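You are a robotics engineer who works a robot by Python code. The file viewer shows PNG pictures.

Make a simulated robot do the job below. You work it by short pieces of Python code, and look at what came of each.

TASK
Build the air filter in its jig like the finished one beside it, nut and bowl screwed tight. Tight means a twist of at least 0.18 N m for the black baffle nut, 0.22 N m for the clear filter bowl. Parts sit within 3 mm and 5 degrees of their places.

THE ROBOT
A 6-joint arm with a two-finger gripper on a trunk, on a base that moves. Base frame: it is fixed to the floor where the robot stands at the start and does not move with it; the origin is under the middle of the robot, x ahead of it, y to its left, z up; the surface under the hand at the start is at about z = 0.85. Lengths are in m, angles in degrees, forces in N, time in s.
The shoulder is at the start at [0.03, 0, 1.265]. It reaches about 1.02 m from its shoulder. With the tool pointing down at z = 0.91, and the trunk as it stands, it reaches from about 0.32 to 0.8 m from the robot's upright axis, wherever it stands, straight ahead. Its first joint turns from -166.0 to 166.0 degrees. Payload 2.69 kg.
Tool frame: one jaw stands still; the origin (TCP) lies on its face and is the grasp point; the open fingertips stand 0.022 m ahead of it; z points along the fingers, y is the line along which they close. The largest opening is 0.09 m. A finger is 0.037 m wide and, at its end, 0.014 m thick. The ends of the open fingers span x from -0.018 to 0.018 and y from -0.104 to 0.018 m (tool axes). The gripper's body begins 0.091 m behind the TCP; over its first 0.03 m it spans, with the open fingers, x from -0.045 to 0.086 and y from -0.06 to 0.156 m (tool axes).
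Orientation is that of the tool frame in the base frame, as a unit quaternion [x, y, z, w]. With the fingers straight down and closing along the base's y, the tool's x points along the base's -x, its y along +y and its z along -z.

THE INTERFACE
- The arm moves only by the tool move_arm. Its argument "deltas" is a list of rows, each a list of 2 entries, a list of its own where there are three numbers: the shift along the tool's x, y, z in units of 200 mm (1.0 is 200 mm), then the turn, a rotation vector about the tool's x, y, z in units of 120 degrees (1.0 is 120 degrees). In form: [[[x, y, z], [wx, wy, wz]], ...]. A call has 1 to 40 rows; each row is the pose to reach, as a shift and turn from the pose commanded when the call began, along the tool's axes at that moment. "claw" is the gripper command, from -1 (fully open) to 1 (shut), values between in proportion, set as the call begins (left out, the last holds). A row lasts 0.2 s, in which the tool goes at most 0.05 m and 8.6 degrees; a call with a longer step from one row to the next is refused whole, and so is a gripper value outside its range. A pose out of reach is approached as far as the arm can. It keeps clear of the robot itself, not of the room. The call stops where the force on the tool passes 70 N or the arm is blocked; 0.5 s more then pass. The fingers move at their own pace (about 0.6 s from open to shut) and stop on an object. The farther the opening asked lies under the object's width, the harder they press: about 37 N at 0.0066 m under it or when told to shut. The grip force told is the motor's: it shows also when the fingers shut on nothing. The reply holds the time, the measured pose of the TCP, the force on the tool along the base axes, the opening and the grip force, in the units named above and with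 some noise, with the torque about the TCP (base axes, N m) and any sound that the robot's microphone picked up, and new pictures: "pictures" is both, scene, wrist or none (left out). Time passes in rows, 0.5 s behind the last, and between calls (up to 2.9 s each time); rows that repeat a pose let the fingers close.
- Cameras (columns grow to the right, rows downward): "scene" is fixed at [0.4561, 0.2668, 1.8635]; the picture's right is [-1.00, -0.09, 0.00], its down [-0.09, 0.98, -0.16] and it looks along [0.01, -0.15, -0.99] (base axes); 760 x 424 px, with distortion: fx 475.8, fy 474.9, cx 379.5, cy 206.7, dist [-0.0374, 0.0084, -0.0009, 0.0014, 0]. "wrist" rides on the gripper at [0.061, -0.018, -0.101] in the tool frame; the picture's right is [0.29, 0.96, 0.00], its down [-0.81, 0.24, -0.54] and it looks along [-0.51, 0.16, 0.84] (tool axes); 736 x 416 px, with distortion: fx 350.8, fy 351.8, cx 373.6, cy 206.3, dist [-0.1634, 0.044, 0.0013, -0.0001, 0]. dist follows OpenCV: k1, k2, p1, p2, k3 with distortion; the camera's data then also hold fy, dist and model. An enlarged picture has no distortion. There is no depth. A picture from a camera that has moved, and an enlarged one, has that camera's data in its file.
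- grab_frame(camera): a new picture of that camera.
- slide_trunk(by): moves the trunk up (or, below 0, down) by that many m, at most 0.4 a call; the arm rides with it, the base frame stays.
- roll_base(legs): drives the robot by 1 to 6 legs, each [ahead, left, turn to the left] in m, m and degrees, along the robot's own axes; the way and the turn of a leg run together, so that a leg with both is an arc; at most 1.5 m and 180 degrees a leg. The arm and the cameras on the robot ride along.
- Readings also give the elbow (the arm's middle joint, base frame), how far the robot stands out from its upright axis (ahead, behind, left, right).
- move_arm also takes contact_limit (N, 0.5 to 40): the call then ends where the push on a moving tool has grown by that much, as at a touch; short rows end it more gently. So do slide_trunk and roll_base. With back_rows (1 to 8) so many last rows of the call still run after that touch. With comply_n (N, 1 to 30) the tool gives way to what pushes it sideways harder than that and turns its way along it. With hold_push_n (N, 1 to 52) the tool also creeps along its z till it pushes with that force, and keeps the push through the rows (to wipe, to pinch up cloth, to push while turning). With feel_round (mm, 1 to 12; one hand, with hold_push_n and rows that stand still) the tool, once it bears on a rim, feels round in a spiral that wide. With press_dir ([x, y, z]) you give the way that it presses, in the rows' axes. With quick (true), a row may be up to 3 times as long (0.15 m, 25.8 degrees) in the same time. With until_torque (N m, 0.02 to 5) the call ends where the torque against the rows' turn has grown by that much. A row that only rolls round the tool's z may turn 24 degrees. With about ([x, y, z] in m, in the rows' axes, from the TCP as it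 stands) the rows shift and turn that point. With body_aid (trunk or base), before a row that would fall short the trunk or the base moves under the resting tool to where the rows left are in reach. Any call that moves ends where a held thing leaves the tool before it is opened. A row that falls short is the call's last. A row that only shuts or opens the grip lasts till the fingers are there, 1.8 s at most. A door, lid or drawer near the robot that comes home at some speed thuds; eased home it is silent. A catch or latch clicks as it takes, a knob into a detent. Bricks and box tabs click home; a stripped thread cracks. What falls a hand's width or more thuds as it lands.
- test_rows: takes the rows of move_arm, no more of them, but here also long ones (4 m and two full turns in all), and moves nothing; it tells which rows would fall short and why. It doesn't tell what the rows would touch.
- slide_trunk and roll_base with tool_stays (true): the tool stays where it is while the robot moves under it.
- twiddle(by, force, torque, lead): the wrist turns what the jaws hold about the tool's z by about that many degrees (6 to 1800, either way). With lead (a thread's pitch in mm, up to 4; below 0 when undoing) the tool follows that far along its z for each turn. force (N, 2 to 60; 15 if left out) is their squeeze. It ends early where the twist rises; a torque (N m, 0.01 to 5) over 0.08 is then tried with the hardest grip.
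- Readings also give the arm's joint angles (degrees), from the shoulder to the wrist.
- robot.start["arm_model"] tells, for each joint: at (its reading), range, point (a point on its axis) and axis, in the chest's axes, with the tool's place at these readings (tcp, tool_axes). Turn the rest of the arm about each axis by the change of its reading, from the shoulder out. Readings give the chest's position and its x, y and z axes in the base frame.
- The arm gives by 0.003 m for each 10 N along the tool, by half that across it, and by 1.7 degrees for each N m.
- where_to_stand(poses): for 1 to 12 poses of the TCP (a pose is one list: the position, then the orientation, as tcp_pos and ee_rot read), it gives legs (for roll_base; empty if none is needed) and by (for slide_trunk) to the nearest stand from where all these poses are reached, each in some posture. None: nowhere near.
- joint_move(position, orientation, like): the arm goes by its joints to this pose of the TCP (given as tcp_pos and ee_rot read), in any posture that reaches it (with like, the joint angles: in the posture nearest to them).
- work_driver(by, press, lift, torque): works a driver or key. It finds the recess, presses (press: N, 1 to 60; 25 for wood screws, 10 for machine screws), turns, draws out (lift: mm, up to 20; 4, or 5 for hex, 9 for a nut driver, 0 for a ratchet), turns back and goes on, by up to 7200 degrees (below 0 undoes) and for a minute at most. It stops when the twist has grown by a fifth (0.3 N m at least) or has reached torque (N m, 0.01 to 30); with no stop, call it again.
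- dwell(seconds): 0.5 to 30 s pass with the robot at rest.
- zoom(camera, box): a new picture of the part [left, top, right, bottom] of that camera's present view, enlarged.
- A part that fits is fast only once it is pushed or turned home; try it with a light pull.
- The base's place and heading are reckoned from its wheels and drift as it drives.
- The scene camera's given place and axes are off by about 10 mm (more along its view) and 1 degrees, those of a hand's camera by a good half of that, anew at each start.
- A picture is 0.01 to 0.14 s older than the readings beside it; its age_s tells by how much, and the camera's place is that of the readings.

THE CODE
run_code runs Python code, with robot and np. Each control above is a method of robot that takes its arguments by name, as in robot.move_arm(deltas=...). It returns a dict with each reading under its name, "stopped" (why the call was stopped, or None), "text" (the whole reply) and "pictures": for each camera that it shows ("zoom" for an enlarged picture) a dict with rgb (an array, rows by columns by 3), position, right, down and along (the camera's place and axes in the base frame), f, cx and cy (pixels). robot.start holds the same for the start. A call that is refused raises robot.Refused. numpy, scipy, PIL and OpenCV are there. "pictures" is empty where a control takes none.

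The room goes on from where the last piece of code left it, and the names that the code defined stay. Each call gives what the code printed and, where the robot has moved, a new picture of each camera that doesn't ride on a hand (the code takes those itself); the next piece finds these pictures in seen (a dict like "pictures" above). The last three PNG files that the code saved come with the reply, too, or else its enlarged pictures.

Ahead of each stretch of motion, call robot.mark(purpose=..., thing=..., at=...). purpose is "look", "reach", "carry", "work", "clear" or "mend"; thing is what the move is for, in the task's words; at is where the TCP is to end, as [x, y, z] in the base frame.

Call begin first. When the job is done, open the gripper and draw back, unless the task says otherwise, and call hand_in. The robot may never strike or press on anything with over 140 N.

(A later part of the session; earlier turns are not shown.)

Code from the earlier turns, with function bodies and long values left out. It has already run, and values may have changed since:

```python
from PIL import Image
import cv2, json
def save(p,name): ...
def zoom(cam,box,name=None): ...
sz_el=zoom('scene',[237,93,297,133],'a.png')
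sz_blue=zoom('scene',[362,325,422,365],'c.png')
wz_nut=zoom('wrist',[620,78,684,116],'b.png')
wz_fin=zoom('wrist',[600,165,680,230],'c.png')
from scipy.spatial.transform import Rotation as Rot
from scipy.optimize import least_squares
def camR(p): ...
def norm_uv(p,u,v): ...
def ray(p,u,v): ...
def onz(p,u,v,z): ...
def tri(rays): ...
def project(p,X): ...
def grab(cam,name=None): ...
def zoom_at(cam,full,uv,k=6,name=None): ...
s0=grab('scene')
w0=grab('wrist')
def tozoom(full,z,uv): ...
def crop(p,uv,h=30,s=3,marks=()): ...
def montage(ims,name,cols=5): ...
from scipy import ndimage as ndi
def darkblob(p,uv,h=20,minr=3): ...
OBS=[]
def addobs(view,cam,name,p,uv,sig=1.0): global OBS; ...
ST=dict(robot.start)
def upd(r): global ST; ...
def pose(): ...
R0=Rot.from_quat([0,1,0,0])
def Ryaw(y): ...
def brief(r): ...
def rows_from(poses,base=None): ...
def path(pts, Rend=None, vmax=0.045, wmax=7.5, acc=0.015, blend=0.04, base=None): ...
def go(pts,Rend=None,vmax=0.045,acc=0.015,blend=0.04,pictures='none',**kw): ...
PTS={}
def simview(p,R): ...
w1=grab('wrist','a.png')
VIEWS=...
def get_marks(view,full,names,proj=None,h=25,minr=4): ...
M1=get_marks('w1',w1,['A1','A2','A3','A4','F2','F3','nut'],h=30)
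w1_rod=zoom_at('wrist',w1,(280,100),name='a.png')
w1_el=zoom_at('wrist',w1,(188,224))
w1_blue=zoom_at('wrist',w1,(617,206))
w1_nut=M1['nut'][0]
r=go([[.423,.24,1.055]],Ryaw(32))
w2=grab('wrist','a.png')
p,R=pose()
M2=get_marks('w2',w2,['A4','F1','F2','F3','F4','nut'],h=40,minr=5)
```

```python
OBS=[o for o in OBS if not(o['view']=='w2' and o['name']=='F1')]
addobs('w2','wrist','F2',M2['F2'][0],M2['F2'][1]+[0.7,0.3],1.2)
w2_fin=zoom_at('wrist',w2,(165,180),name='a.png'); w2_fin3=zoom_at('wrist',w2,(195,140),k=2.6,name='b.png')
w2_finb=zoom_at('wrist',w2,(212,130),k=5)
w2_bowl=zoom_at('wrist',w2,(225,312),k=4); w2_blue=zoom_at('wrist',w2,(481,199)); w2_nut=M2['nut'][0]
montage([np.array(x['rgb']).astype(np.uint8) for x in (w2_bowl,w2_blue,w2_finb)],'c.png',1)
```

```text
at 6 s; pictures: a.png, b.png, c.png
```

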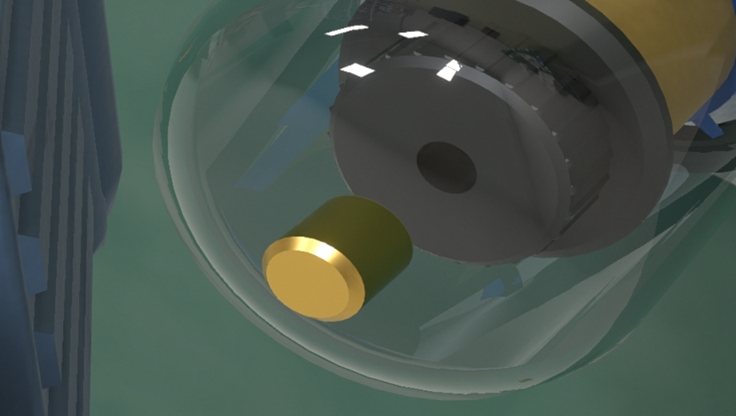

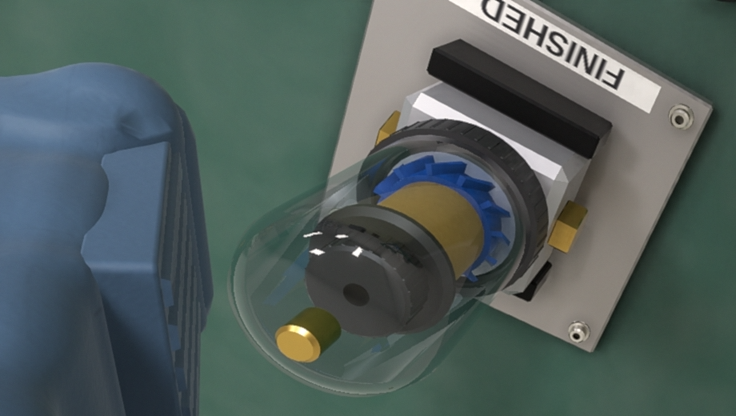

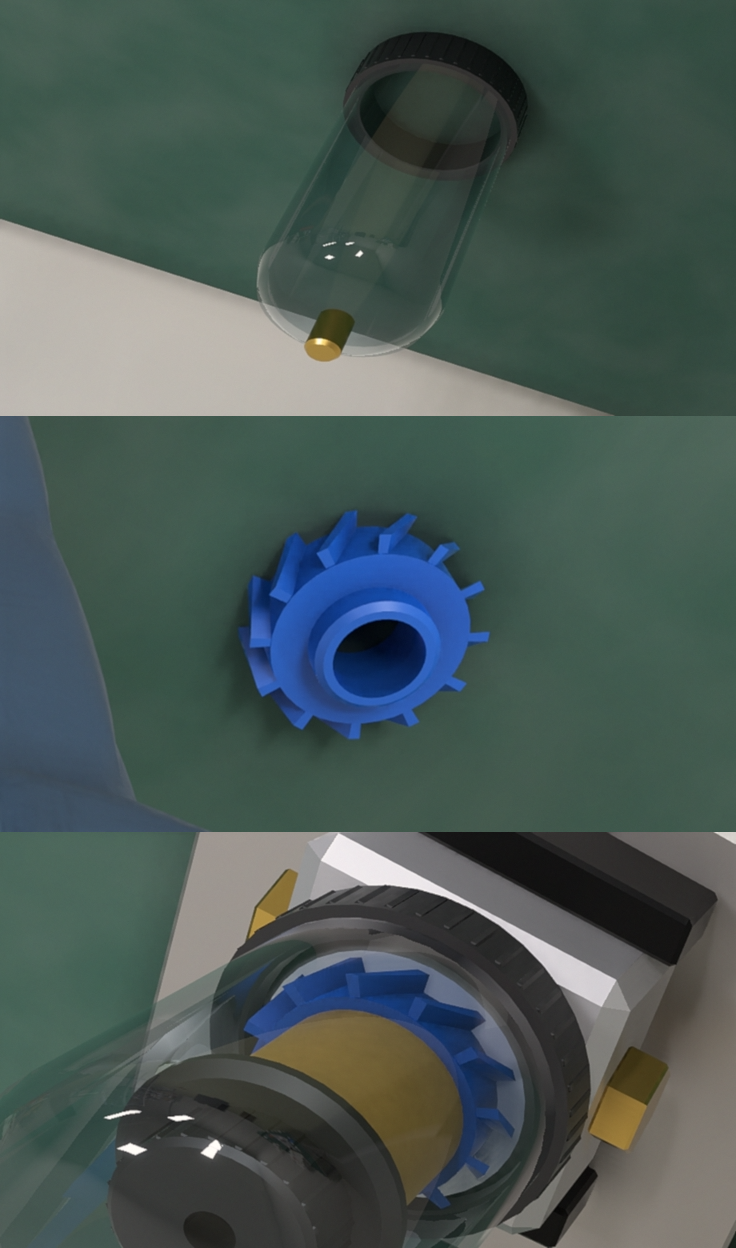

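```python
addobs('w2','wrist','fdrain',w2_fin,(308,284.5),2); addobs('w2','wrist','bdrain',w2_bowl,(322.5,351),1.5); addobs('w2','wrist','blue',w2_blue,(379.5,659-416),1.5)
addobs('w2','wrist','fnut',w2_fin,(446.5,167),2); addobs('w0','wrist','fnut',wz_fin,(464,314),2)
def bundle(sp=0.0004,sr=0.0007,verbose=True):
    global CAL,PTS
    names=sorted(k for k in set(o['name'] for o in OBS) if sum(o['name']==k for o in OBS)>1)
    views=sorted(set(o['view'] for o in OBS if o['cam']=='wrist'))
    X0=[]
    for k in names:
        X0.append(tri([(o['pos'],(lambda d:d/np.linalg.norm(d))(o['R']@np.r_[o['q'],1])) for o in OBS if o['name']==k])[0])
    n0=12+6*len(views)
    ob=[o for o in OBS if o['name'] in names]
    scr=[names.index(k) for k in names if k[0] in 'AF']
    def f(x):
        X=x[n0:].reshape(-1,3); res=[]
        for o in ob:
            d=x[0:6] if o['cam']=='scene' else x[6:12]+x[12+6*views.index(o['view']):][:6]
            Rm=o['R']@Rot.from_rotvec(d[3:]).as_matrix(); pos=o['pos']+o['R']@d[:3]
            q=Rm.T@(X[names.index(o['name'])]-pos); res+=list((q[:2]/q[2]-o['q'])/o['sig'])
        res+=list(x[0:3]/[.01,.01,.02])+list(x[3:6]/.017)+list(x[6:9]/[.005,.005,.008])+list(x[9:12]/.01)
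        for i in range(len(views)): res+=list(x[12+6*i:15+6*i]/sp)+list(x[15+6*i:18+6*i]/sr)
        res+=list((X[scr,2]-X[scr,2].mean())/0.0001)
        return np.array(res)
    s=least_squares(f,np.r_[np.zeros(n0),np.ravel(X0)],x_scale=1e-3)
    C=np.linalg.inv(s.jac.T@s.jac); sd=np.sqrt(np.diag(C))
    CAL=dict(scene=s.x[:6],wrist=s.x[6:12],v={v:s.x[12+6*i:18+6*i] for i,v in enumerate(views)})
    for i,k in enumerate(names): PTS[k]=s.x[n0+3*i:n0+3*i+3]
    if verbose:
        print('cost',s.cost,'n',len(ob)*2,'scene',s.x[:6],'\nwrist',s.x[6:12],sd[6:12])
        for v in views: print(v,CAL['v'][v])
        for i,k in enumerate(names): print(k,PTS[k],sd[n0+3*i:n0+3*i+3])
        rr=s.fun[:2*len(ob)].reshape(-1,2)
        print([(o['view'],o['name'],e.round(1)) for o,e in zip(ob,rr) if np.abs(e).max()>1.5])
bundle()
for a,b in (('A1','A2'),('A2','A3'),('A3','A4'),('A4','A1'),('F1','F2'),('F2','F3')): print(a,b,np.linalg.norm(PTS[a]-PTS[b]))
print(np.mean([PTS['A%d'%i] for i in (1,2,3,4)],0),np.mean([PTS['F%d'%i] for i in (1,2,3,4)],0))
```

```text
cost 8.482473212426079 n 90 scene [-0.0004  0.0069 -0.0146  0.0026 -0.0032 -0.0014] 
wrist [-0.0019  0.0011  0.0061  0.0052  0.0038 -0.0074] [0.0035 0.0041 0.0064 0.0026 0.0028 0.0041]
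w0 [ 0.0001 -0.0003 -0.0003  0.0006  0.0004 -0.0002]
w1 [-0.0003  0.0006  0.0004 -0.0008 -0.0006  0.0001]
w2 [ 0.0002 -0.0003 -0.0001  0.0002  0.0002  0.    ]
A1 [ 0.5814 -0.0596  0.8587] [0.0046 0.0042 0.0072]
A2 [ 0.4806 -0.0939  0.8587] [0.0042 0.0037 0.0072]
A3 [0.4475 0.0029 0.8587] [0.004  0.0037 0.0072]
A4 [0.5483 0.0374 0.8587] [0.0045 0.0042 0.0072]
F1 [0.6055 0.1503 0.8587] [0.0048 0.0046 0.0072]
F2 [0.5046 0.116  0.8587] [0.0043 0.0041 0.0072]
F3 [0.4716 0.213  0.8587] [0.0042 0.0042 0.0072]
F4 [0.5725 0.2474 0.8587] [0.0048 0.0047 0.0072]
bdrain [0.7161 0.3154 0.9452] [0.0055 0.0054 0.007 ]
blue [0.4212 0.4015 0.8614] [0.0043 0.0046 0.0071]
el [ 0.7438 -0.0712  0.8792] [0.0056 0.005  0.0073]
fdrain [0.5386 0.1816 0.9956] [0.0045 0.0043 0.0069]
fnut [0.5384 0.1816 0.968 ] [0.0045 0.0043 0.0069]
nut [0.4182 0.1821 0.8612] [0.004  0.0039 0.0072]
rod [ 0.5143 -0.0284  0.9617] [0.0043 0.0039 0.007 ]
[]
A1 A2 0.10651565983285884
A2 A3 0.10228125609956523
A3 A4 0.10660318741407868
A4 A1 0.1025100610777291
F1 F2 0.10658379831321332
F2 F3 0.10252582554373055
[ 0.5144 -0.0283  0.8587] [0.5385 0.1817 0.8587]
at 6 s; pictures: none, as the robot has not moved
```

```python
f_fix=zoom('wrist',[200,135,600,361],'a.png'); f_mov90=zoom('wrist',[0,70,340,262],'b.png'); f_tip=zoom('wrist',[320,135,490,231],'c.png')
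f_mov90b=zoom('wrist',[20,80,190,176])
```

```text
at 6 s; pictures: a.png, b.png, c.png
```

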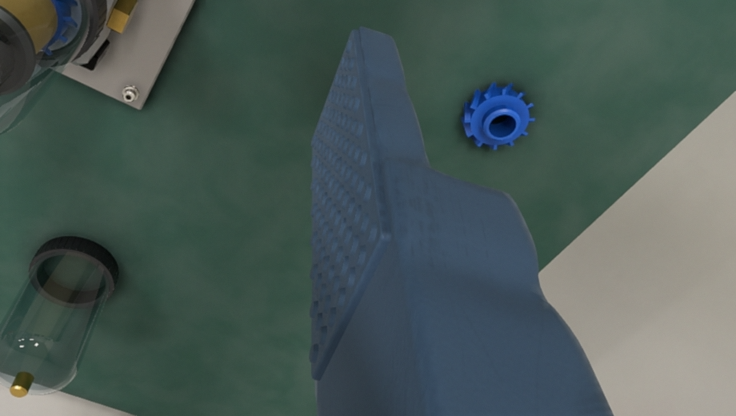

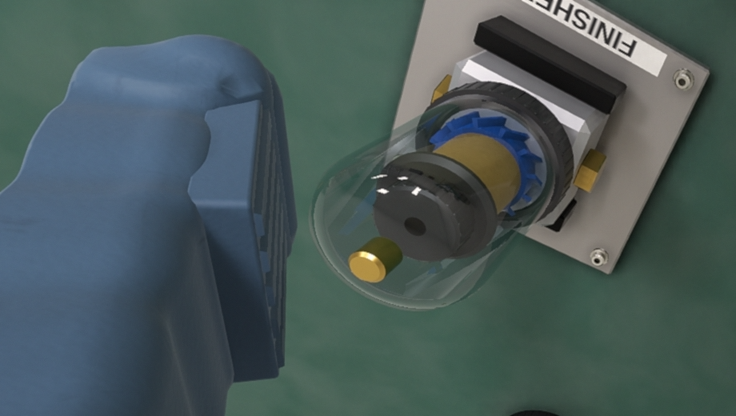

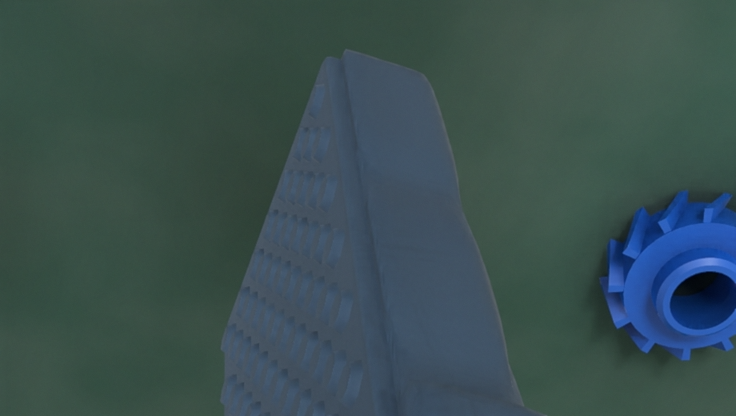

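```python
HE_t=np.array([0.061,-0.018,-0.1012])
HE_R=Rot.from_matrix([v['R'].as_matrix().T@camR(v['full']) for v in VIEWS.values()]).mean().as_matrix(); print(HE_R.T)
def toolray(p,u,v):
    d=CAL['wrist']; q=norm_uv(p,u,v)
    dd=HE_R@Rot.from_rotvec(d[3:]).as_matrix()@np.r_[q,1]
    return HE_t+HE_R@d[:3],dd/np.linalg.norm(dd)
print('cam in tool',toolray(f_fix,0,0)[0])
for p_,uv in ((f_tip,(325,58)),(f_tip,(221,342)),(f_fix,(382,236)),(f_fix,(312,376))):
    o,d=toolray(p_,*uv); print(o+d*(0-o[1])/d[1], HE_t+d*(0-HE_t[1])/d[1], d/d[1])
```

```text
[[ 0.2876  0.9578 -0.001 ]
 [-0.8094  0.2424 -0.5349]
 [-0.5121  0.1547  0.8449]]
cam in tool [ 0.0565 -0.0186 -0.0967]
[0.0194 0.     0.0024] [ 0.0251  0.     -0.0053] [-1.9927  1.      5.3255]
[-0.0058  0.      0.0024] [ 0.0007  0.     -0.0054] [-3.3502  1.      5.325 ]
[ 0.0196  0.     -0.0519] [ 0.0253  0.     -0.0578] [-1.9833  1.      2.4093]
[-0.0045  0.     -0.0516] [ 0.002   0.     -0.0575] [-3.2792  1.      2.4253]
at 6 s; pictures: none, as the robot has not moved
```

```python
for sp,sr in ((0.00005,0.0001),(0.0002,0.0001),(0.00005,0.0007),(0.0008,0.002)):
    print('---',sp,sr)
    import io,contextlib
    b=io.StringIO()
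    with contextlib.redirect_stdout(b): bundle(sp,sr)
    L=b.getvalue().split('\n'); print('\n'.join(l for l in L if l[:1] in 'cw[' or l[:3] in('rod','blu')))
bundle(verbose=False)
```

```text
--- 5e-05 0.0001
cost 36.78711956971001 n 90 scene [-0.0209  0.0144 -0.0211 -0.0045 -0.0057 -0.0096] 
wrist [-0.0077  0.0109  0.0321  0.0021  0.0131 -0.0121] [0.0025 0.0038 0.0052 0.0022 0.0017 0.0024]
w0 [ 0.     -0.     -0.      0.0001  0.0001 -0.    ]
w1 [-0.0001  0.0001  0.     -0.0001 -0.0001 -0.    ]
w2 [ 0. -0.  0.  0.  0.  0.]
blue [0.439  0.423  0.8365] [0.0029 0.0024 0.0062]
rod [ 0.5387 -0.0197  0.9376] [0.0026 0.0025 0.0061]
[('w0', 'fdrain', array([0.4, 2.1])), ('w1', 'F3', array([-1.7,  0.3]))]

--- 0.0002 0.0001
cost 21.31769098757318 n 90 scene [-0.0087  0.0115 -0.0175 -0.0008 -0.0049 -0.0073] 
wrist [-0.0032  0.0057  0.0182  0.0036  0.009  -0.0115] [0.0031 0.004  0.0059 0.0023 0.0023 0.0034]
w0 [ 0.0001 -0.0002 -0.0002  0.      0.     -0.    ]
w1 [-0.0004  0.0005  0.0002 -0.0001 -0.      0.    ]
w2 [ 0.0002 -0.0003 -0.      0.      0.      0.    ]
blue [0.4281 0.4124 0.8499] [0.0038 0.0036 0.0067]
rod [ 0.5251 -0.023   0.9508] [0.0036 0.0033 0.0066]
[]

--- 5e-05 0.0007
cost 15.531222325409606 n 90 scene [-0.0052  0.0113 -0.0161  0.001  -0.0041 -0.0055] 
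wrist [-0.0017  0.0042  0.0138  0.0045  0.0074 -0.0103] [0.0033 0.004  0.006  0.0025 0.0024 0.0037]
w0 [ 0.     -0.     -0.      0.0012  0.0008 -0.0002]
w1 [-0.      0.      0.     -0.0017 -0.0011 -0.0001]
w2 [ 0.     -0.     -0.      0.0006  0.0004  0.0002]
blue [0.4248 0.409  0.8544] [0.004  0.0039 0.0068]
rod [ 0.5205 -0.024   0.9549] [0.0038 0.0035 0.0067]
[]

--- 0.0008 0.002
cost 3.9066173989350146 n 90 scene [ 0.0022  0.0046 -0.0136  0.0035 -0.0025  0.0019] 
wrist [-0.0018 -0.0006  0.0017  0.0055  0.0015 -0.0049] [0.0037 0.0042 0.0067 0.003  0.0033 0.0047]
w0 [ 0.     -0.0004 -0.0003  0.0011  0.0007 -0.0003]
w1 [-0.0002  0.0007  0.0005 -0.001  -0.0009  0.0002]
w2 [ 0.0001 -0.0003 -0.0002  0.0001  0.0002 -0.0001]
blue [0.4193 0.3974 0.8656] [0.0048 0.0051 0.0075]
rod [ 0.5106 -0.0307  0.9656] [0.0048 0.0042 0.0072]
[]
at 6 s; pictures: none, as the robot has not moved
```

```python
PADQ=[norm_uv(f_tip,325,58),norm_uv(f_tip,221,342),norm_uv(f_fix,382,236),norm_uv(f_fix,312,376)]
EXTRA=[]
def padres(d):
    o=HE_t+HE_R@d[:3]; M=HE_R@Rot.from_rotvec(d[3:]).as_matrix()
    P=[]
    for q in PADQ:
        v=M@np.r_[q,1]; P.append(v/v[1])
    P=np.array(P); D=-o[0]/P[:,0].mean()
    return [(o[1]+D)/0.001,(o[2]+D*P[:2,2].mean()-0.0212)/0.002]
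def bundle(sp=0.0007,sr=0.002,verbose=True):
    global CAL,PTS
    names=sorted(k for k in set(o['name'] for o in OBS) if sum(o['name']==k for o in OBS)>1)
    views=sorted(set(o['view'] for o in OBS if o['cam']=='wrist'))
    X0=[tri([(o['pos'],(lambda d:d/np.linalg.norm(d))(o['R']@np.r_[o['q'],1])) for o in OBS if o['name']==k])[0] for k in names]
    n0=12+6*len(views); ob=[o for o in OBS if o['name'] in names]
    scr=[names.index(k) for k in names if k[0] in 'AF']
    def f(x):
        X=x[n0:].reshape(-1,3); res=[]; cache={}
        for o in ob:
            if o['view'] not in cache:
                d=x[0:6] if o['cam']=='scene' else x[6:12]+x[12+6*views.index(o['view']):][:6]
                cache[o['view']]=(o['R']@Rot.from_rotvec(d[3:]).as_matrix(),o['pos']+o['R']@d[:3])
            Rm,pos=cache[o['view']]
            q=Rm.T@(X[names.index(o['name'])]-pos); res+=list((q[:2]/q[2]-o['q'])/o['sig'])
        res+=list(x[0:3]/[.01,.01,.02])+list(x[3:6]/.017)+list(x[6:9]/[.004,.004,.006])+list(x[9:12]/.007)+padres(x[6:12])
        for e in EXTRA: res+=list(e(x[6:12],dict(zip(names,X))))
        for i in range(len(views)): res+=list(x[12+6*i:15+6*i]/sp)+list(x[15+6*i:18+6*i]/sr)
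        res+=list((X[scr,2]-X[scr,2].mean())/0.0001)
        return np.array(res)
    s=least_squares(f,np.r_[np.zeros(n0),np.ravel(X0)],x_scale=1e-3)
    C=np.linalg.inv(s.jac.T@s.jac); sd=np.sqrt(np.diag(C))
    CAL=dict(scene=s.x[:6],wrist=s.x[6:12],v={v:s.x[12+6*i:18+6*i] for i,v in enumerate(views)})
    for i,k in enumerate(names): PTS[k]=s.x[n0+3*i:n0+3*i+3]
    if verbose:
        print('cost',s.cost,'n',len(ob)*2,'scene',s.x[:6],'\nwrist',s.x[6:12],sd[6:12],'cam in tool',HE_t+HE_R@s.x[6:9])
        for v in views: print(v,CAL['v'][v])
        for i,k in enumerate(names):
            if k[0] not in 'AF' or k=='A1': print(k,PTS[k],sd[n0+3*i:n0+3*i+3])
        rr=s.fun[:2*len(ob)].reshape(-1,2)
        print([(o['view'],o['name'],e.round(1)) for o,e in zip(ob,rr) if np.abs(e).max()>1.8])
bundle()
def cal(p,view=None):
    d=CAL['scene'] if view=='s0' else CAL['wrist']+CAL['v'].get(view,0)
    c=dict(p); R=camR(p); c['position']=np.array(p['position'])+R@d[:3]
    c['right'],c['down'],c['along']=(R@Rot.from_rotvec(d[3:]).as_matrix()).T; return c
def rz(p,view,ctr,uvs,z0=0.86):
    # radius and height of a level circle round the upright axis through ctr
    c=cal(p,view)
    f=lambda x:[np.linalg.norm(onz(c,u,v,x[1])[:2]-ctr[:2])-x[0] for u,v in uvs]
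    s=least_squares(f,[0.015,z0],x_scale=1e-3,xtol=1e-14,ftol=1e-14,gtol=1e-14); return 'D %.1f z %.4f res %.2f'%(s.x[0]*2000,s.x[1],np.abs(s.fun).max()*1000)
o=lambda L,dy:[(u,v-dy) for u,v in L]
B=PTS['blue']
print('blue bore',rz(w2_blue,'w2',B,o([(333,665),(426,652),(385,619),(374,698)],416)))
print('blue disc',rz(w2_blue,'w2',B,o([(271,650),(470,625),(380,554),(358,724)],416)))
print('blue vane top',rz(w2_blue,'w2',B,o([(489,636),(483,585),(355,739),(250,642),(303,728),(465,686)],416)))
print('blue vane bot',rz(w2_blue,'w2',B,o([(352,511),(412,514),(238,632),(292,535)],416)))
E=PTS['el']
print('el top',rz(w1_el,'w1',E,[(302,230),(437,259),(352,192),(388,296)]))
print('el bore',rz(w1_el,'w1',E,[(317,233),(423,256),(355,204),(385,285)]))
print('el bot',rz(w1_el,'w1',E,[(420,112),(497,172),(465,125),(385,123)]))
N=PTS['nut']
print('nut skirt bot',rz(wz_nut,'w0',N,[(184,275),(385,81),(250,148),(300,108)]))
print('nut top',rz(wz_nut,'w0',N,[(316,285),(511,205),(455,153),(365,338)]))
print('nut knob bot',rz(wz_nut,'w0',N,[(249,268),(385,130),(300,172)]))
print('nut hole',rz(wz_nut,'w0',N,[(385,256),(437,235),(423,221),(400,269)]))
Rr=PTS['rod']
print('boss top',rz(w1_rod,'w1',Rr,[(266,190),(531,215),(390,71),(410,339)],.91))
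print('boss bot',rz(w1_rod,'w1',Rr,[(551,200),(410,47),(510,100)],.90))
print('spig top',rz(w1_rod,'w1',Rr,[(350,218),(431,222),(390,180),(392,261)],.91))
print('spig bot',rz(w1_rod,'w1',Rr,[(446,212),(397,162),(430,177)],.91))
print('rod band',rz(w1_rod,'w1',Rr,[(322,266),(353,292),(342,271)],.95))
print('rod tip',rz(w1_rod,'w1',Rr,[(295,311),(326,314),(310,298),(311,328)],.95))
Bw=PTS['bdrain']
print('ring bot',rz(w2_bowl,'w2',Bw,[(425,32),(529,105),(480,46),(375,42)]))
print('ring top',rz(w2_bowl,'w2',Bw,[(344,100),(517,135),(410,58),(450,180)]))
print('ring in',rz(w2_bowl,'w2',Bw,[(360,108),(502,132),(445,171)]))
print('bowl shoulder',rz(w2_bowl,'w2',Bw,[(257,282),(442,312),(330,233)],.92))
F=PTS['fdrain']
print('fin ring bot',rz(w2_finb,'w2',F,o([(380,885),(590,1090),(510,945),(300,895)],832),.9))
print('fin el bot',rz(w2_finb,'w2',F,o([(340,1009),(463,1120),(420,1045)],832),.92))
print('fin skirt',rz(w2_finb,'w2',F,o([(220,1053),(407,1215),(330,1100)],832),.95))
```

```text
cost 4.785430965110884 n 90 scene [ 0.0013  0.0024 -0.0135  0.0035 -0.0026  0.0046] 
wrist [-0.004  -0.0012  0.0015  0.005  -0.     -0.0026] [0.0009 0.0011 0.0053 0.0029 0.0023 0.003 ] cam in tool [ 0.0601 -0.0219 -0.0993]
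w0 [ 0.     -0.0003 -0.0003  0.0013  0.0008 -0.0002]
w1 [-0.0002  0.0006  0.0005 -0.0012 -0.0009  0.0001]
w2 [ 0.0001 -0.0003 -0.0002  0.0003  0.0002 -0.0001]
A1 [ 0.578  -0.0647  0.8627] [0.0029 0.0019 0.0057]
bdrain [0.7144 0.3081 0.9489] [0.0029 0.0032 0.0055]
blue [0.4212 0.3955 0.8653] [0.002  0.0031 0.0057]
el [ 0.7396 -0.0772  0.8835] [0.0035 0.0023 0.0059]
fdrain [0.5368 0.1759 0.9991] [0.0024 0.0024 0.0053]
fnut [0.5365 0.1759 0.9716] [0.0024 0.0024 0.0054]
nut [0.4169 0.177  0.8653] [0.0021 0.0022 0.0057]
rod [ 0.5114 -0.0331  0.9653] [0.0025 0.0018 0.0054]
[]
blue bore D 15.7 z 0.8652 res 0.08
blue disc D 34.1 z 0.8593 res 0.14
blue vane top D 41.1 z 0.8587 res 0.21
blue vane bot D 41.5 z 0.8499 res 0.03
el top D 30.2 z 0.8838 res 0.14
el bore D 23.6 z 0.8838 res 0.26
el bot D 29.5 z 0.8490 res 0.12
nut skirt bot D 39.0 z 0.8497 res 0.25
nut top D 25.5 z 0.8657 res 0.40
nut knob bot D 27.2 z 0.8540 res 0.14
nut hole D 6.7 z 0.8653 res 0.07
boss top D 43.3 z 0.9113 res 0.15
boss bot D 45.8 z 0.8986 res 0.07
spig top D 13.0 z 0.9177 res 0.13
spig bot D 14.8 z 0.9101 res 0.06
rod band D 6.6 z 0.9543 res 0.11
rod tip D 4.3 z 0.9653 res 0.05
ring bot D 61.3 z 0.8516 res 0.68
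ring top D 57.9 z 0.8622 res 0.10
ring in D 47.5 z 0.8627 res 0.28
bowl shoulder D 52.8 z 0.9301 res 0.30
fin ring bot D 61.4 z 0.9059 res 0.26
fin el bot D 32.9 z 0.9251 res 0.10
fin skirt D 44.0 z 0.9613 res 0.16
at 6 s; pictures: none, as the robot has not moved
```

```python
def claw(w): return float(np.clip(1-2*w/0.09,-1,1))
def look(view,name='a.png'):
    w=grab('wrist',name); p,R=pose()
    Rc=Rot.from_matrix(camR(w)@HE_R.T); pc=np.array(w['position'])-Rc.apply(HE_t)
    VIEWS[view]=dict(p=p,R=R,full=w,j=ST['joint angles'],pc=pc,Rc=Rc)
    print(view,'tcp by camera',pc,(Rc*R0.inv()).as_euler('zyx',degrees=True).round(2),'read-cam',p-pc); return w
def campose():
    w=grab('wrist'); Rc=Rot.from_matrix(camR(w)@HE_R.T); return np.array(w['position'])-Rc.apply(HE_t),Rc
for k,v in VIEWS.items():
    Rc=Rot.from_matrix(camR(v['full'])@HE_R.T); v['Rc']=Rc; v['pc']=np.array(v['full']['position'])-Rc.apply(HE_t); print(k,v['pc'],(Rc*R0.inv()).as_euler('zyx',degrees=True).round(2),v['p'],(v['R']*R0.inv()).as_euler('zyx',degrees=True).round(2))
def go(pts,Rend=None,vmax=0.045,acc=0.015,blend=0.04,pictures='none',**kw):
    b=campose(); rows=rows_from(path(pts,Rend,vmax=vmax,acc=acc,blend=blend,base=b),b)
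    r=upd(robot.move_arm(deltas=rows,pictures=pictures,**kw)); print(len(rows),'rows',end=' '); brief(r); return r
Rg=Ryaw(45); tg=PTS['blue']+Rg.apply([0,0.0245,0])
go([[tg[0],tg[1],0.95],[tg[0],tg[1],0.905]],Rg,claw=claw(0.054),blend=0.045)
w3=look('w3'); print(tg)
w3_blue=zoom_at('wrist',w3,project(cal(w3),PTS['blue']),k=3,name='b.png')
f_mov54=zoom('wrist',[100,70,440,262],'c.png')
```

```text
w0 [ 0.4925 -0.1996  1.1998] [ 0.03 -0.    0.05] [ 0.4934 -0.1994  1.1988] [-0.    0.11  0.11]
w1 [0.4487 0.0311 1.1263] [15.08 -0.25  0.01] [0.4492 0.0308 1.1246] [15.06 -0.24 -0.08]
w2 [0.4252 0.2408 1.0571] [31.89  0.16 -0.35] [0.424  0.2394 1.058 ] [31.94  0.05 -0.25]
9 rows t 7.9 pos [0.4029, 0.4123, 0.9047] yaw,ty,tx [44.77  0.19  0.17] F [0.0, -0.8, 0.2] T [-0.01, 0.03, 0.03] w 0.0538 ff 0.1 stop None
w3 tcp by camera [0.4032 0.4128 0.9052] [44.8   0.02  0.15] read-cam [-0.0003 -0.0005 -0.0005]
[0.4039 0.4128 0.8653]
at 8 s; pictures: scene, a.png, b.png, c.png
```

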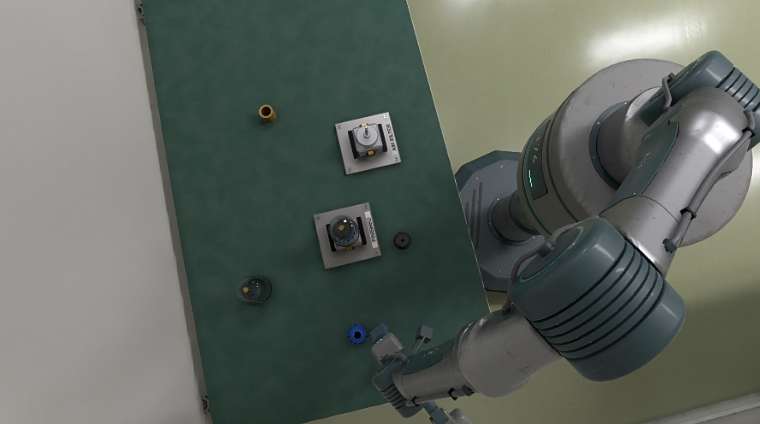

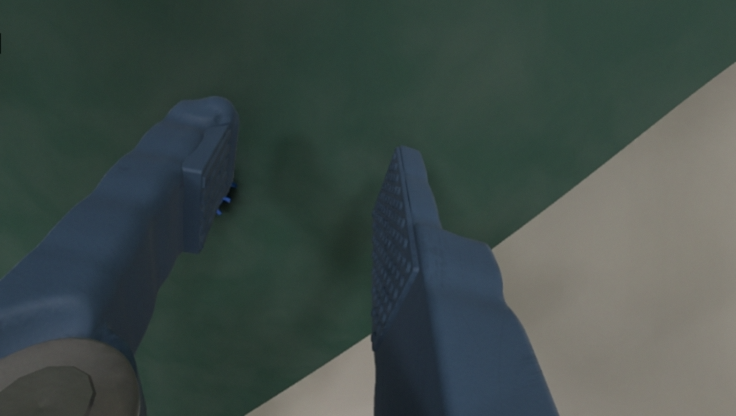

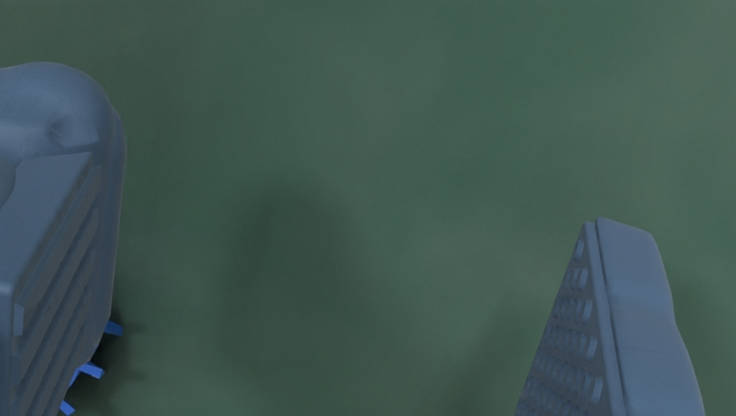

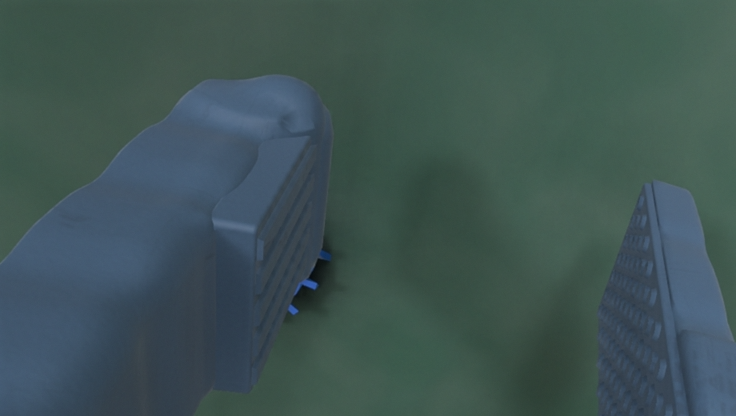

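```python
print(ST['text'])
s1=grab('scene')
sz_blue2=zoom('scene',[328,314,388,354],'a.png')
s1_hand=zoom('scene',[330,300,480,424],'b.png')
d=np.abs(np.array(s1['rgb']).astype(int)-np.array(s0['rgb']).astype(int)).max(2)
Image.fromarray(np.clip(d*4,0,255).astype(np.uint8)).save('c.png')
for nm,p_,uvs in (('90',f_mov90,[(260,100),(250,208),(278,377),(195,36),(275,80)]),('54',f_mov54,[(312,137),(256,228),(250,390),(275,75),(328,110)])):
    for uv in uvs:
        o_,d_=toolray(p_,*uv); print(nm,uv,[o_+d_*(x-o_[0])/d_[0] for x in (0.018,0.0145,-0.0145)])
```

```text
t: 7.9
tcp_pos: [0.4029, 0.4123, 0.9047]
ee_rot: [-0.381, 0.925, 0.002, -0.001]
force: [0.0, -0.8, 0.2]
ft_torque: [-0.01, 0.03, 0.03]
grip_width: 0.0538
finger_force: 0.1
joint angles: [-47.9, 54.7, 0.0, 99.7, 0.4, 25.4, 2.7]
elbow: [0.2676, 0.2624, 1.4668]
joints allow a turn about the tool's z of: [170.0, -170.0]
trunk travel left (down, up): [-0.333, 0.207]
robot x, y, heading: [-0.0005, 0.0016, 0.1]
stands out: [0.465, 0.27, 0.558, 0.27]
chest position: [0.0025, 0.0021, 1.2641]
chest axes: [[1.0, 0.0001, -0.0026], [-0.0001, 1.0, -0.0025], [0.0026, 0.0025, 1.0]]
90 (260, 100) [array([ 0.018 , -0.0832, -0.0147]), array([ 0.0145, -0.0883, -0.0077]), array([-0.0145, -0.1305,  0.0506])]
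90 (250, 208) [array([ 0.018 , -0.0679, -0.0393]), array([ 0.0145, -0.0717, -0.0343]), array([-0.0145, -0.1034,  0.007 ])]
90 (278, 377) [array([ 0.018 , -0.0516, -0.0607]), array([ 0.0145, -0.054 , -0.0574]), array([-0.0145, -0.0744, -0.0308])]
90 (195, 36) [array([ 0.018 , -0.1017,  0.    ]), array([ 0.0145, -0.1084,  0.0083]), array([-0.0145, -0.1634,  0.0767])]
90 (275, 80) [array([ 0.018 , -0.0861, -0.0074]), array([ 0.0145, -0.0914,  0.0002]), array([-0.0145, -0.1356,  0.0635])]
54 (312, 137) [array([ 0.018 , -0.0521, -0.0059]), array([ 0.0145, -0.0546,  0.0019]), array([-0.0145, -0.0753,  0.0663])]
54 (256, 228) [array([ 0.018 , -0.0484, -0.0329]), array([ 0.0145, -0.0506, -0.0274]), array([-0.0145, -0.0689,  0.0184])]
54 (250, 390) [array([ 0.018 , -0.0389, -0.0569]), array([ 0.0145, -0.0403, -0.0534]), array([-0.0145, -0.052 , -0.0241])]
54 (275, 75) [array([ 0.018 , -0.065 ,  0.0139]), array([ 0.0145, -0.0686,  0.0233]), array([-0.0145, -0.0983,  0.1013])]
54 (328, 110) [array([ 0.018 , -0.0537,  0.0055]), array([ 0.0145, -0.0563,  0.0143]), array([-0.0145, -0.0782,  0.0865])]
at 8 s; pictures: a.png, b.png, c.png
```

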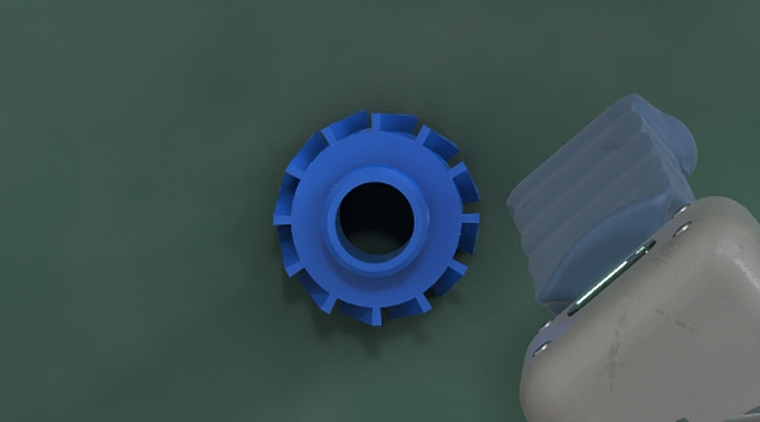

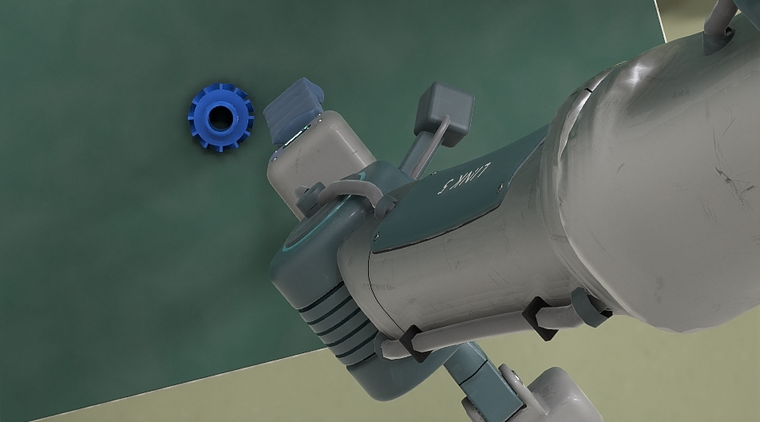

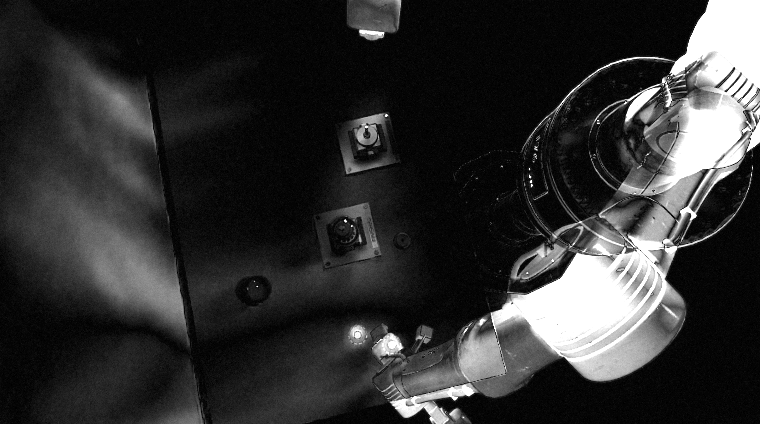

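```python
B2=onz(cal(sz_blue2,'s0'),377.5,221.5,PTS['blue'][2]); PTS['blue2']=B2; print(B2)
addobs('s0','scene','blue2',sz_blue2,(377.5,221.5),2)
Rg=Ryaw(45); tg=B2+Rg.apply([0,0.0235,0])
robot.mark(purpose='reach',thing='blue deflector',at=[float(tg[0]),float(tg[1]),0.873])
go([[tg[0],tg[1],0.902]],Rg)
w4=look('w4')
w4_blue=zoom_at('wrist',w4,project(cal(w4),B2),k=3,name='b.png'); print(project(cal(w4_blue),B2))
```

```text
[0.4932 0.382  0.8653]
5 rows t 9.4 pos [0.4758, 0.3973, 0.9027] yaw,ty,tx [45.28  0.19  0.17] F [-0.5, -0.1, -0.1] T [0.0, 0.01, 0.03] w 0.0538 ff 0.2 stop None
w4 tcp by camera [0.4763 0.397  0.9019] [45.33 -0.    0.17] read-cam [-0.0005  0.0003  0.0008]
[379.1978 220.5936]
at 9 s; pictures: scene, a.png, b.png
```

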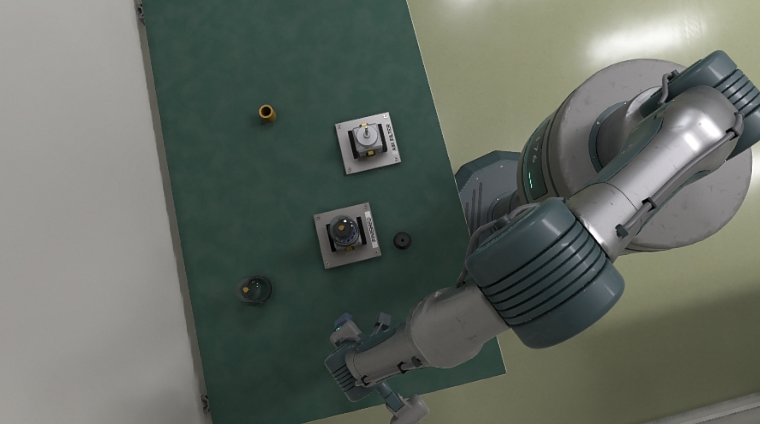

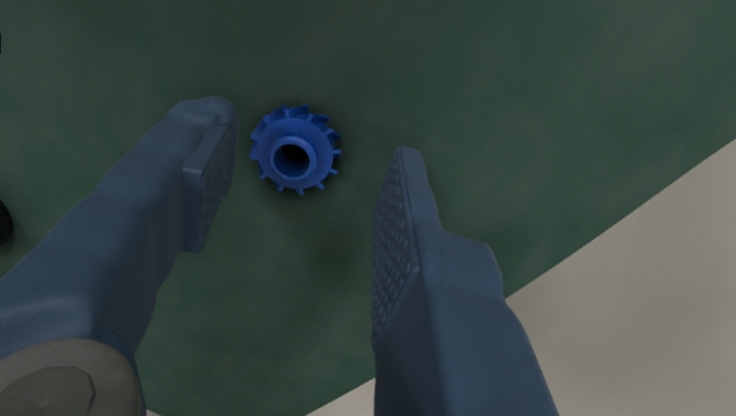

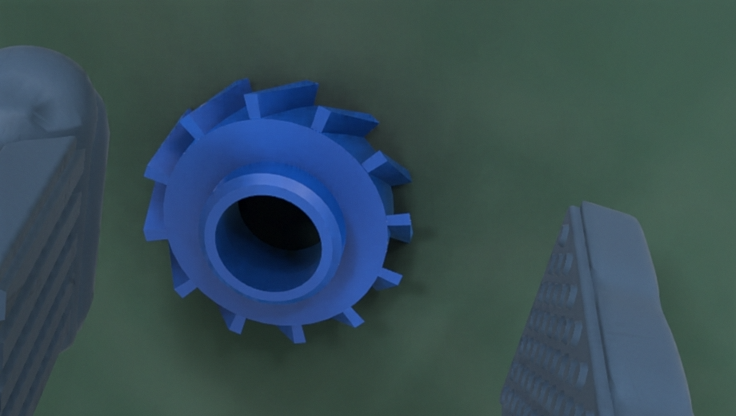

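```python
def edgepts(p,ctr,rad,axis=np.array([0,0,1.]),angs=None,hw=8,ch=None,sign=0):
    # edge points near the projection of a circle (p: calibrated camera)
    img=np.asarray(p['rgb']).astype(float); img=img.mean(2) if ch is None else img@np.array(ch,float)
    img=ndi.gaussian_filter(img,1.0)
    e1=np.cross([0,1,0],axis); e1/=np.linalg.norm(e1); e2=np.cross(axis,e1); out=[]
    P=lambda a,r=rad:project(p,ctr+r*(np.cos(a)*e1+np.sin(a)*e2))
    for a in np.radians(np.arange(0,360,5) if angs is None else angs):
        c=P(a); t=P(a+.01)-c; n=np.array([t[1],-t[0]]); n/=np.linalg.norm(n)
        if n@(P(a,rad*1.05)-c)<0: n=-n
        if not(hw<c[0]<img.shape[1]-hw and hw<c[1]<img.shape[0]-hw): continue
        s=np.arange(-hw,hw+.01,.25); v=ndi.map_coordinates(img,[c[1]+s*n[1],c[0]+s*n[0]],order=3,prefilter=False)
        g=np.gradient(v); g=np.abs(g) if sign==0 else g*sign; i=g.argmax()
        if 0<i<len(s)-1: out.append(c+s[i]*n)
    return np.array(out)
def fitcirc(p,uvs,x0,rad=None,z=None):
    def f(x):
        zz=x[2] if z is None else z; rr=rad if z is None else x[2]
        return [1000*(np.linalg.norm(onz(p,u,v,zz)[:2]-x[:2])-rr) for u,v in uvs]
    s=least_squares(f,[x0[0],x0[1],x0[2] if z is None else rad],x_scale=1e-3,loss='cauchy',f_scale=0.08)
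    return s.x,np.median(np.abs(s.fun))
def draw(p,circs=(),pts=(),name=None):
    im=np.array(p['rgb']).astype(np.uint8).copy()
    for c in circs:
        ctr,rad=c[0],c[1]; ax=c[2] if len(c)>2 else np.array([0,0,1.])
        e1=np.cross([0,1,0],ax); e1/=np.linalg.norm(e1); e2=np.cross(ax,e1)
        for a in np.radians(np.arange(0,360,4)):
            u,v=project(p,np.array(ctr)+rad*(np.cos(a)*e1+np.sin(a)*e2)); cv2.circle(im,(int(round(u)),int(round(v))),1,(255,40,40),-1)
    for u,v in pts: cv2.circle(im,(int(round(u)),int(round(v))),1,(255,255,0),-1)
    if name: Image.fromarray(im).save(name)
    return im
c=cal(w4_blue); B3=onz(c,268,243,B2[2]); print(B3,B3-B2,B2-PTS['blue'])
e=edgepts(c,B3,0.00785,ch=[0,0,1],sign=1); print(fitcirc(c,e,B3,0.00785,z=B3[2]))
e2=edgepts(c,B3-[0,0,.006],0.017,ch=[0,0,1],sign=-1); print(fitcirc(c,e2,B3,0.017,z=B3[2]-.006))
draw(c,pts=np.r_[e,e2],name='a.png')
c2=cal(w2_blue,'w2'); B=PTS['blue']
print(fitcirc(c2,edgepts(c2,B,0.00785,ch=[0,0,1],sign=1,hw=4),B,0.00785,z=B[2]),fitcirc(c2,edgepts(c2,B-[0,0,.006],0.017,ch=[0,0,1],sign=-1,hw=4),B,0.017,z=B[2]-.006))
draw(cal(w3_blue),[(B2-[0,0,.0065],0.0205)],name='b.png')
print(ST['text'])
```

```text
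[0.5096 0.3773 0.8653] [ 0.0164 -0.0046  0.    ] [ 0.072  -0.0136  0.    ]
(array([0.5097, 0.3775, 0.0078]), np.float64(0.009539279115163522))
(array([0.5097, 0.3775, 0.0171]), np.float64(0.0340540807679951))
(array([0.4213, 0.3953, 0.0078]), np.float64(0.008836420552204086)) (array([0.4213, 0.3953, 0.017 ]), np.float64(0.027447971523129194))
t: 9.4
tcp_pos: [0.4758, 0.3973, 0.9027]
ee_rot: [-0.385, 0.923, 0.002, -0.001]
force: [-0.5, -0.1, -0.1]
ft_torque: [0.0, 0.01, 0.03]
grip_width: 0.0538
finger_force: 0.2
joint angles: [-41.7, 58.4, 0.0, 90.5, 0.3, 30.8, -3.8]
elbow: [0.3048, 0.2438, 1.4432]
joints allow a turn about the tool's z of: [170.0, -170.0]
trunk travel left (down, up): [-0.333, 0.207]
robot x, y, heading: [-0.0005, 0.0016, 0.1]
stands out: [0.539, 0.27, 0.543, 0.27]
chest position: [0.0035, 0.0035, 1.2639]
chest axes: [[1.0, 0.0, -0.0031], [0.0, 1.0, -0.0024], [0.0031, 0.0024, 1.0]]
at 9 s; pictures: a.png, b.png
```

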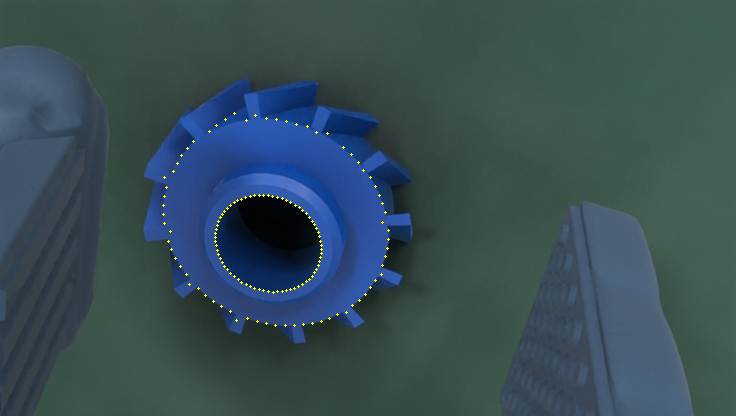

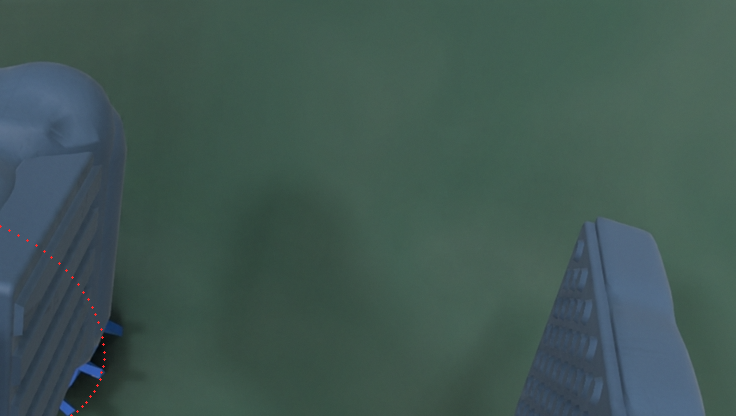

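```python
OBS=[o for o in OBS if o['name']!='blue2']
B3=np.array([0.5097,0.3775,0.8653]); tg=B3+Rg.apply([0,0.0235,0])
robot.mark(purpose='reach',thing='blue deflector',at=[float(tg[0]),float(tg[1]),0.873])
go([[tg[0],tg[1],0.892]],Rg)
w5=look('w5',None)
w5_blue=zoom_at('wrist',w5,project(cal(w5),B3),k=3); c=cal(w5_blue)
e=edgepts(c,B3,0.00785,ch=[0,0,1],sign=1,hw=14); x,res=fitcirc(c,e,B3,0.00785,z=B3[2]); print(x,res)
draw(c,[(B3,0.00785)],e,name='a.png')
v=VIEWS['w5']; print('in tool',v['Rc'].inv().apply(np.r_[x[:2],B3[2]]-v['pc']))
```

```text
2 rows t 10.2 pos [0.4915, 0.3947, 0.8925] yaw,ty,tx [44.77  0.11 -0.04] F [-0.2, 0.9, 0.3] T [0.02, 0.02, -0.01] w 0.0538 ff 0.0 stop None
w5 tcp by camera [0.4919 0.395  0.8927] [44.86  0.01  0.06] read-cam [-0.0004 -0.0003 -0.0002]
[0.509  0.3784 0.0078] 0.010809728690455711
in tool [-0.0004 -0.0239  0.0273]
at 10 s; pictures: scene, a.png
```

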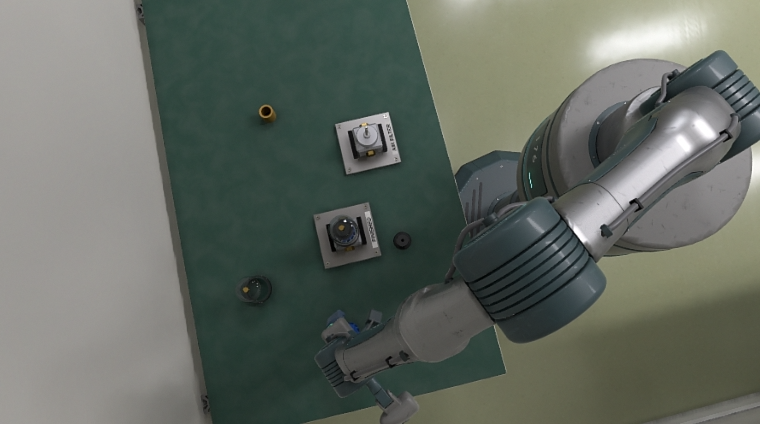

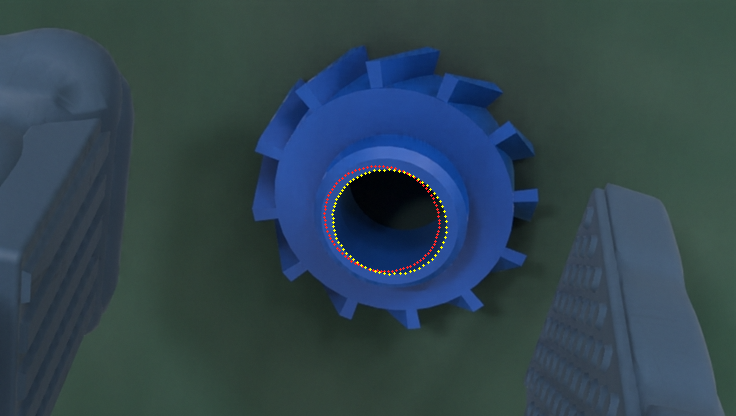

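```python
def rel(d,n=1,rot=(0,0,0),ease=True,**kw):
    # shift (m) and turn (deg) in the tool's axes
    k=np.arange(n); w=np.minimum(k+0.7,n-k-0.3) if ease else np.ones(n); f=np.cumsum(w/w.sum())
    rows=[[[float(x) for x in np.array(d)*t/0.2],[float(x) for x in np.array(rot)*t/120]] for t in f]
    r=upd(robot.move_arm(deltas=rows,**kw)); brief(r); return r
def extra(r):
    for l in r['text'].split('\n'):
        if l.split(':')[0] not in ('t','tcp_pos','ee_rot','force','ft_torque','grip_width','finger_force','elbow','trunk travel left (down, up)','robot x, y, heading','stands out','chest position','chest axes'): print('  |',l)
r=rel([0,-0.001,0.0208],4,ease=False,contact_limit=4); extra(r)
w6=look('w6'); w6_blue=zoom('wrist',[170,70,440,222],'b.png')
```

```text
t 11.5 pos [0.4933, 0.3935, 0.8717] yaw,ty,tx [44.77  0.11 -0.04] F [0.7, -0.8, 0.0] T [0.06, 0.0, -0.01] w 0.0538 ff 0.0 stop None
  | joint angles: [-40.4, 62.9, 0.0, 86.3, 0.2, 30.7, -4.6]
  | joints allow a turn about the tool's z of: [170.0, -160.0]
w6 tcp by camera [0.4923 0.3956 0.8718] [44.81  0.1   0.04] read-cam [ 0.001  -0.0021 -0.0001]
at 12 s; pictures: scene, a.png, b.png
```

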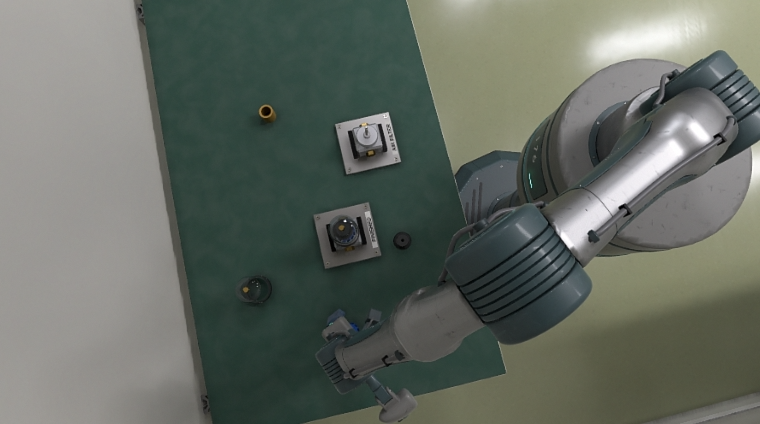

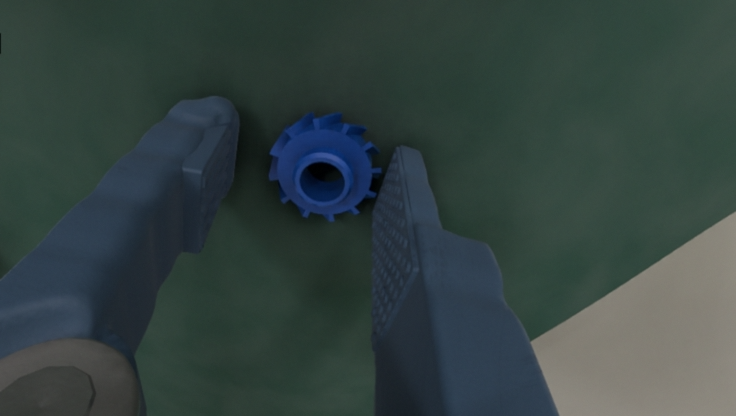

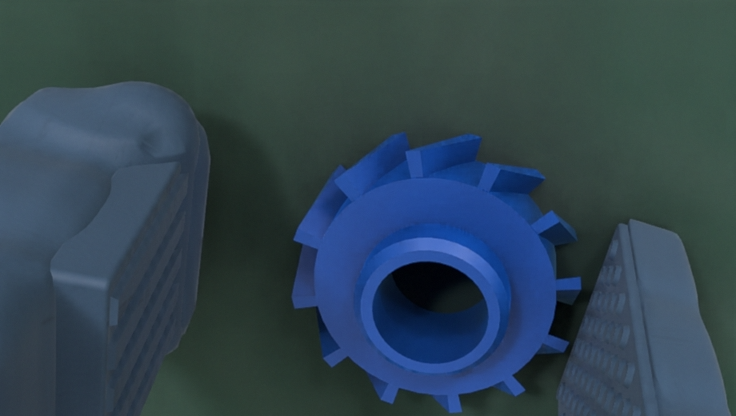

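```python
Z=[[0,0,0],[0,0,0]]
def grip(w):
    r=upd(robot.move_arm(deltas=[Z],claw=claw(w))); brief(r); return r
def toolcam(p):
    # camera in a tool frame turned so that z is up (x,z negated), for level circles
    d=CAL['wrist']; Fm=np.diag([-1.,1,-1]); c=dict(p); c['position']=Fm@(HE_t+HE_R@d[:3])
    c['right'],c['down'],c['along']=(Fm@HE_R@Rot.from_rotvec(d[3:]).as_matrix()).T; return c
r=grip(0.036); extra(r)
w7=look('w7'); w7_blue=zoom('wrist',[210,95,440,225]); c=toolcam(w7_blue)
x=np.array([0.0,-0.0205,-0.0065])
for hw in (16,8):
    e=edgepts(c,x,0.0078,ch=[0,0,1],sign=1,hw=hw); x,res=fitcirc(c,e,x,0.0078); print(x,res)
e2=edgepts(c,x-[0,0,.006],0.017,ch=[0,0,1],sign=-1); print(fitcirc(c,e2,x-[0,0,.006],0.01705))
draw(c,pts=np.r_[e,e2],name='b.png');
```

```text
t 12.2 pos [0.494, 0.3938, 0.8758] yaw,ty,tx [44.77 -0.17 -0.42] F [1.6, -2.4, 10.1] T [-0.37, -0.34, -0.04] w 0.0374 ff 4.7 stop None
  | mean force: [0.87, -1.27, 5.28]
  | joint angles: [-40.5, 62.6, 0.0, 86.2, -1.0, 31.1, -3.3]
  | joints allow a turn about the tool's z of: [170.0, -160.0]
w7 tcp by camera [0.4952 0.3949 0.8762] [44.65 -0.36 -0.34] read-cam [-0.0012 -0.0011 -0.0004]
[-0.0018 -0.0211 -0.0025] 0.6607173461854049
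[-0.0018 -0.0212 -0.0024] 0.37304040616940437
(array([-0.0012, -0.0209, -0.0101]), np.float64(0.3128860618936795))
at 12 s; pictures: scene, a.png, b.png
```

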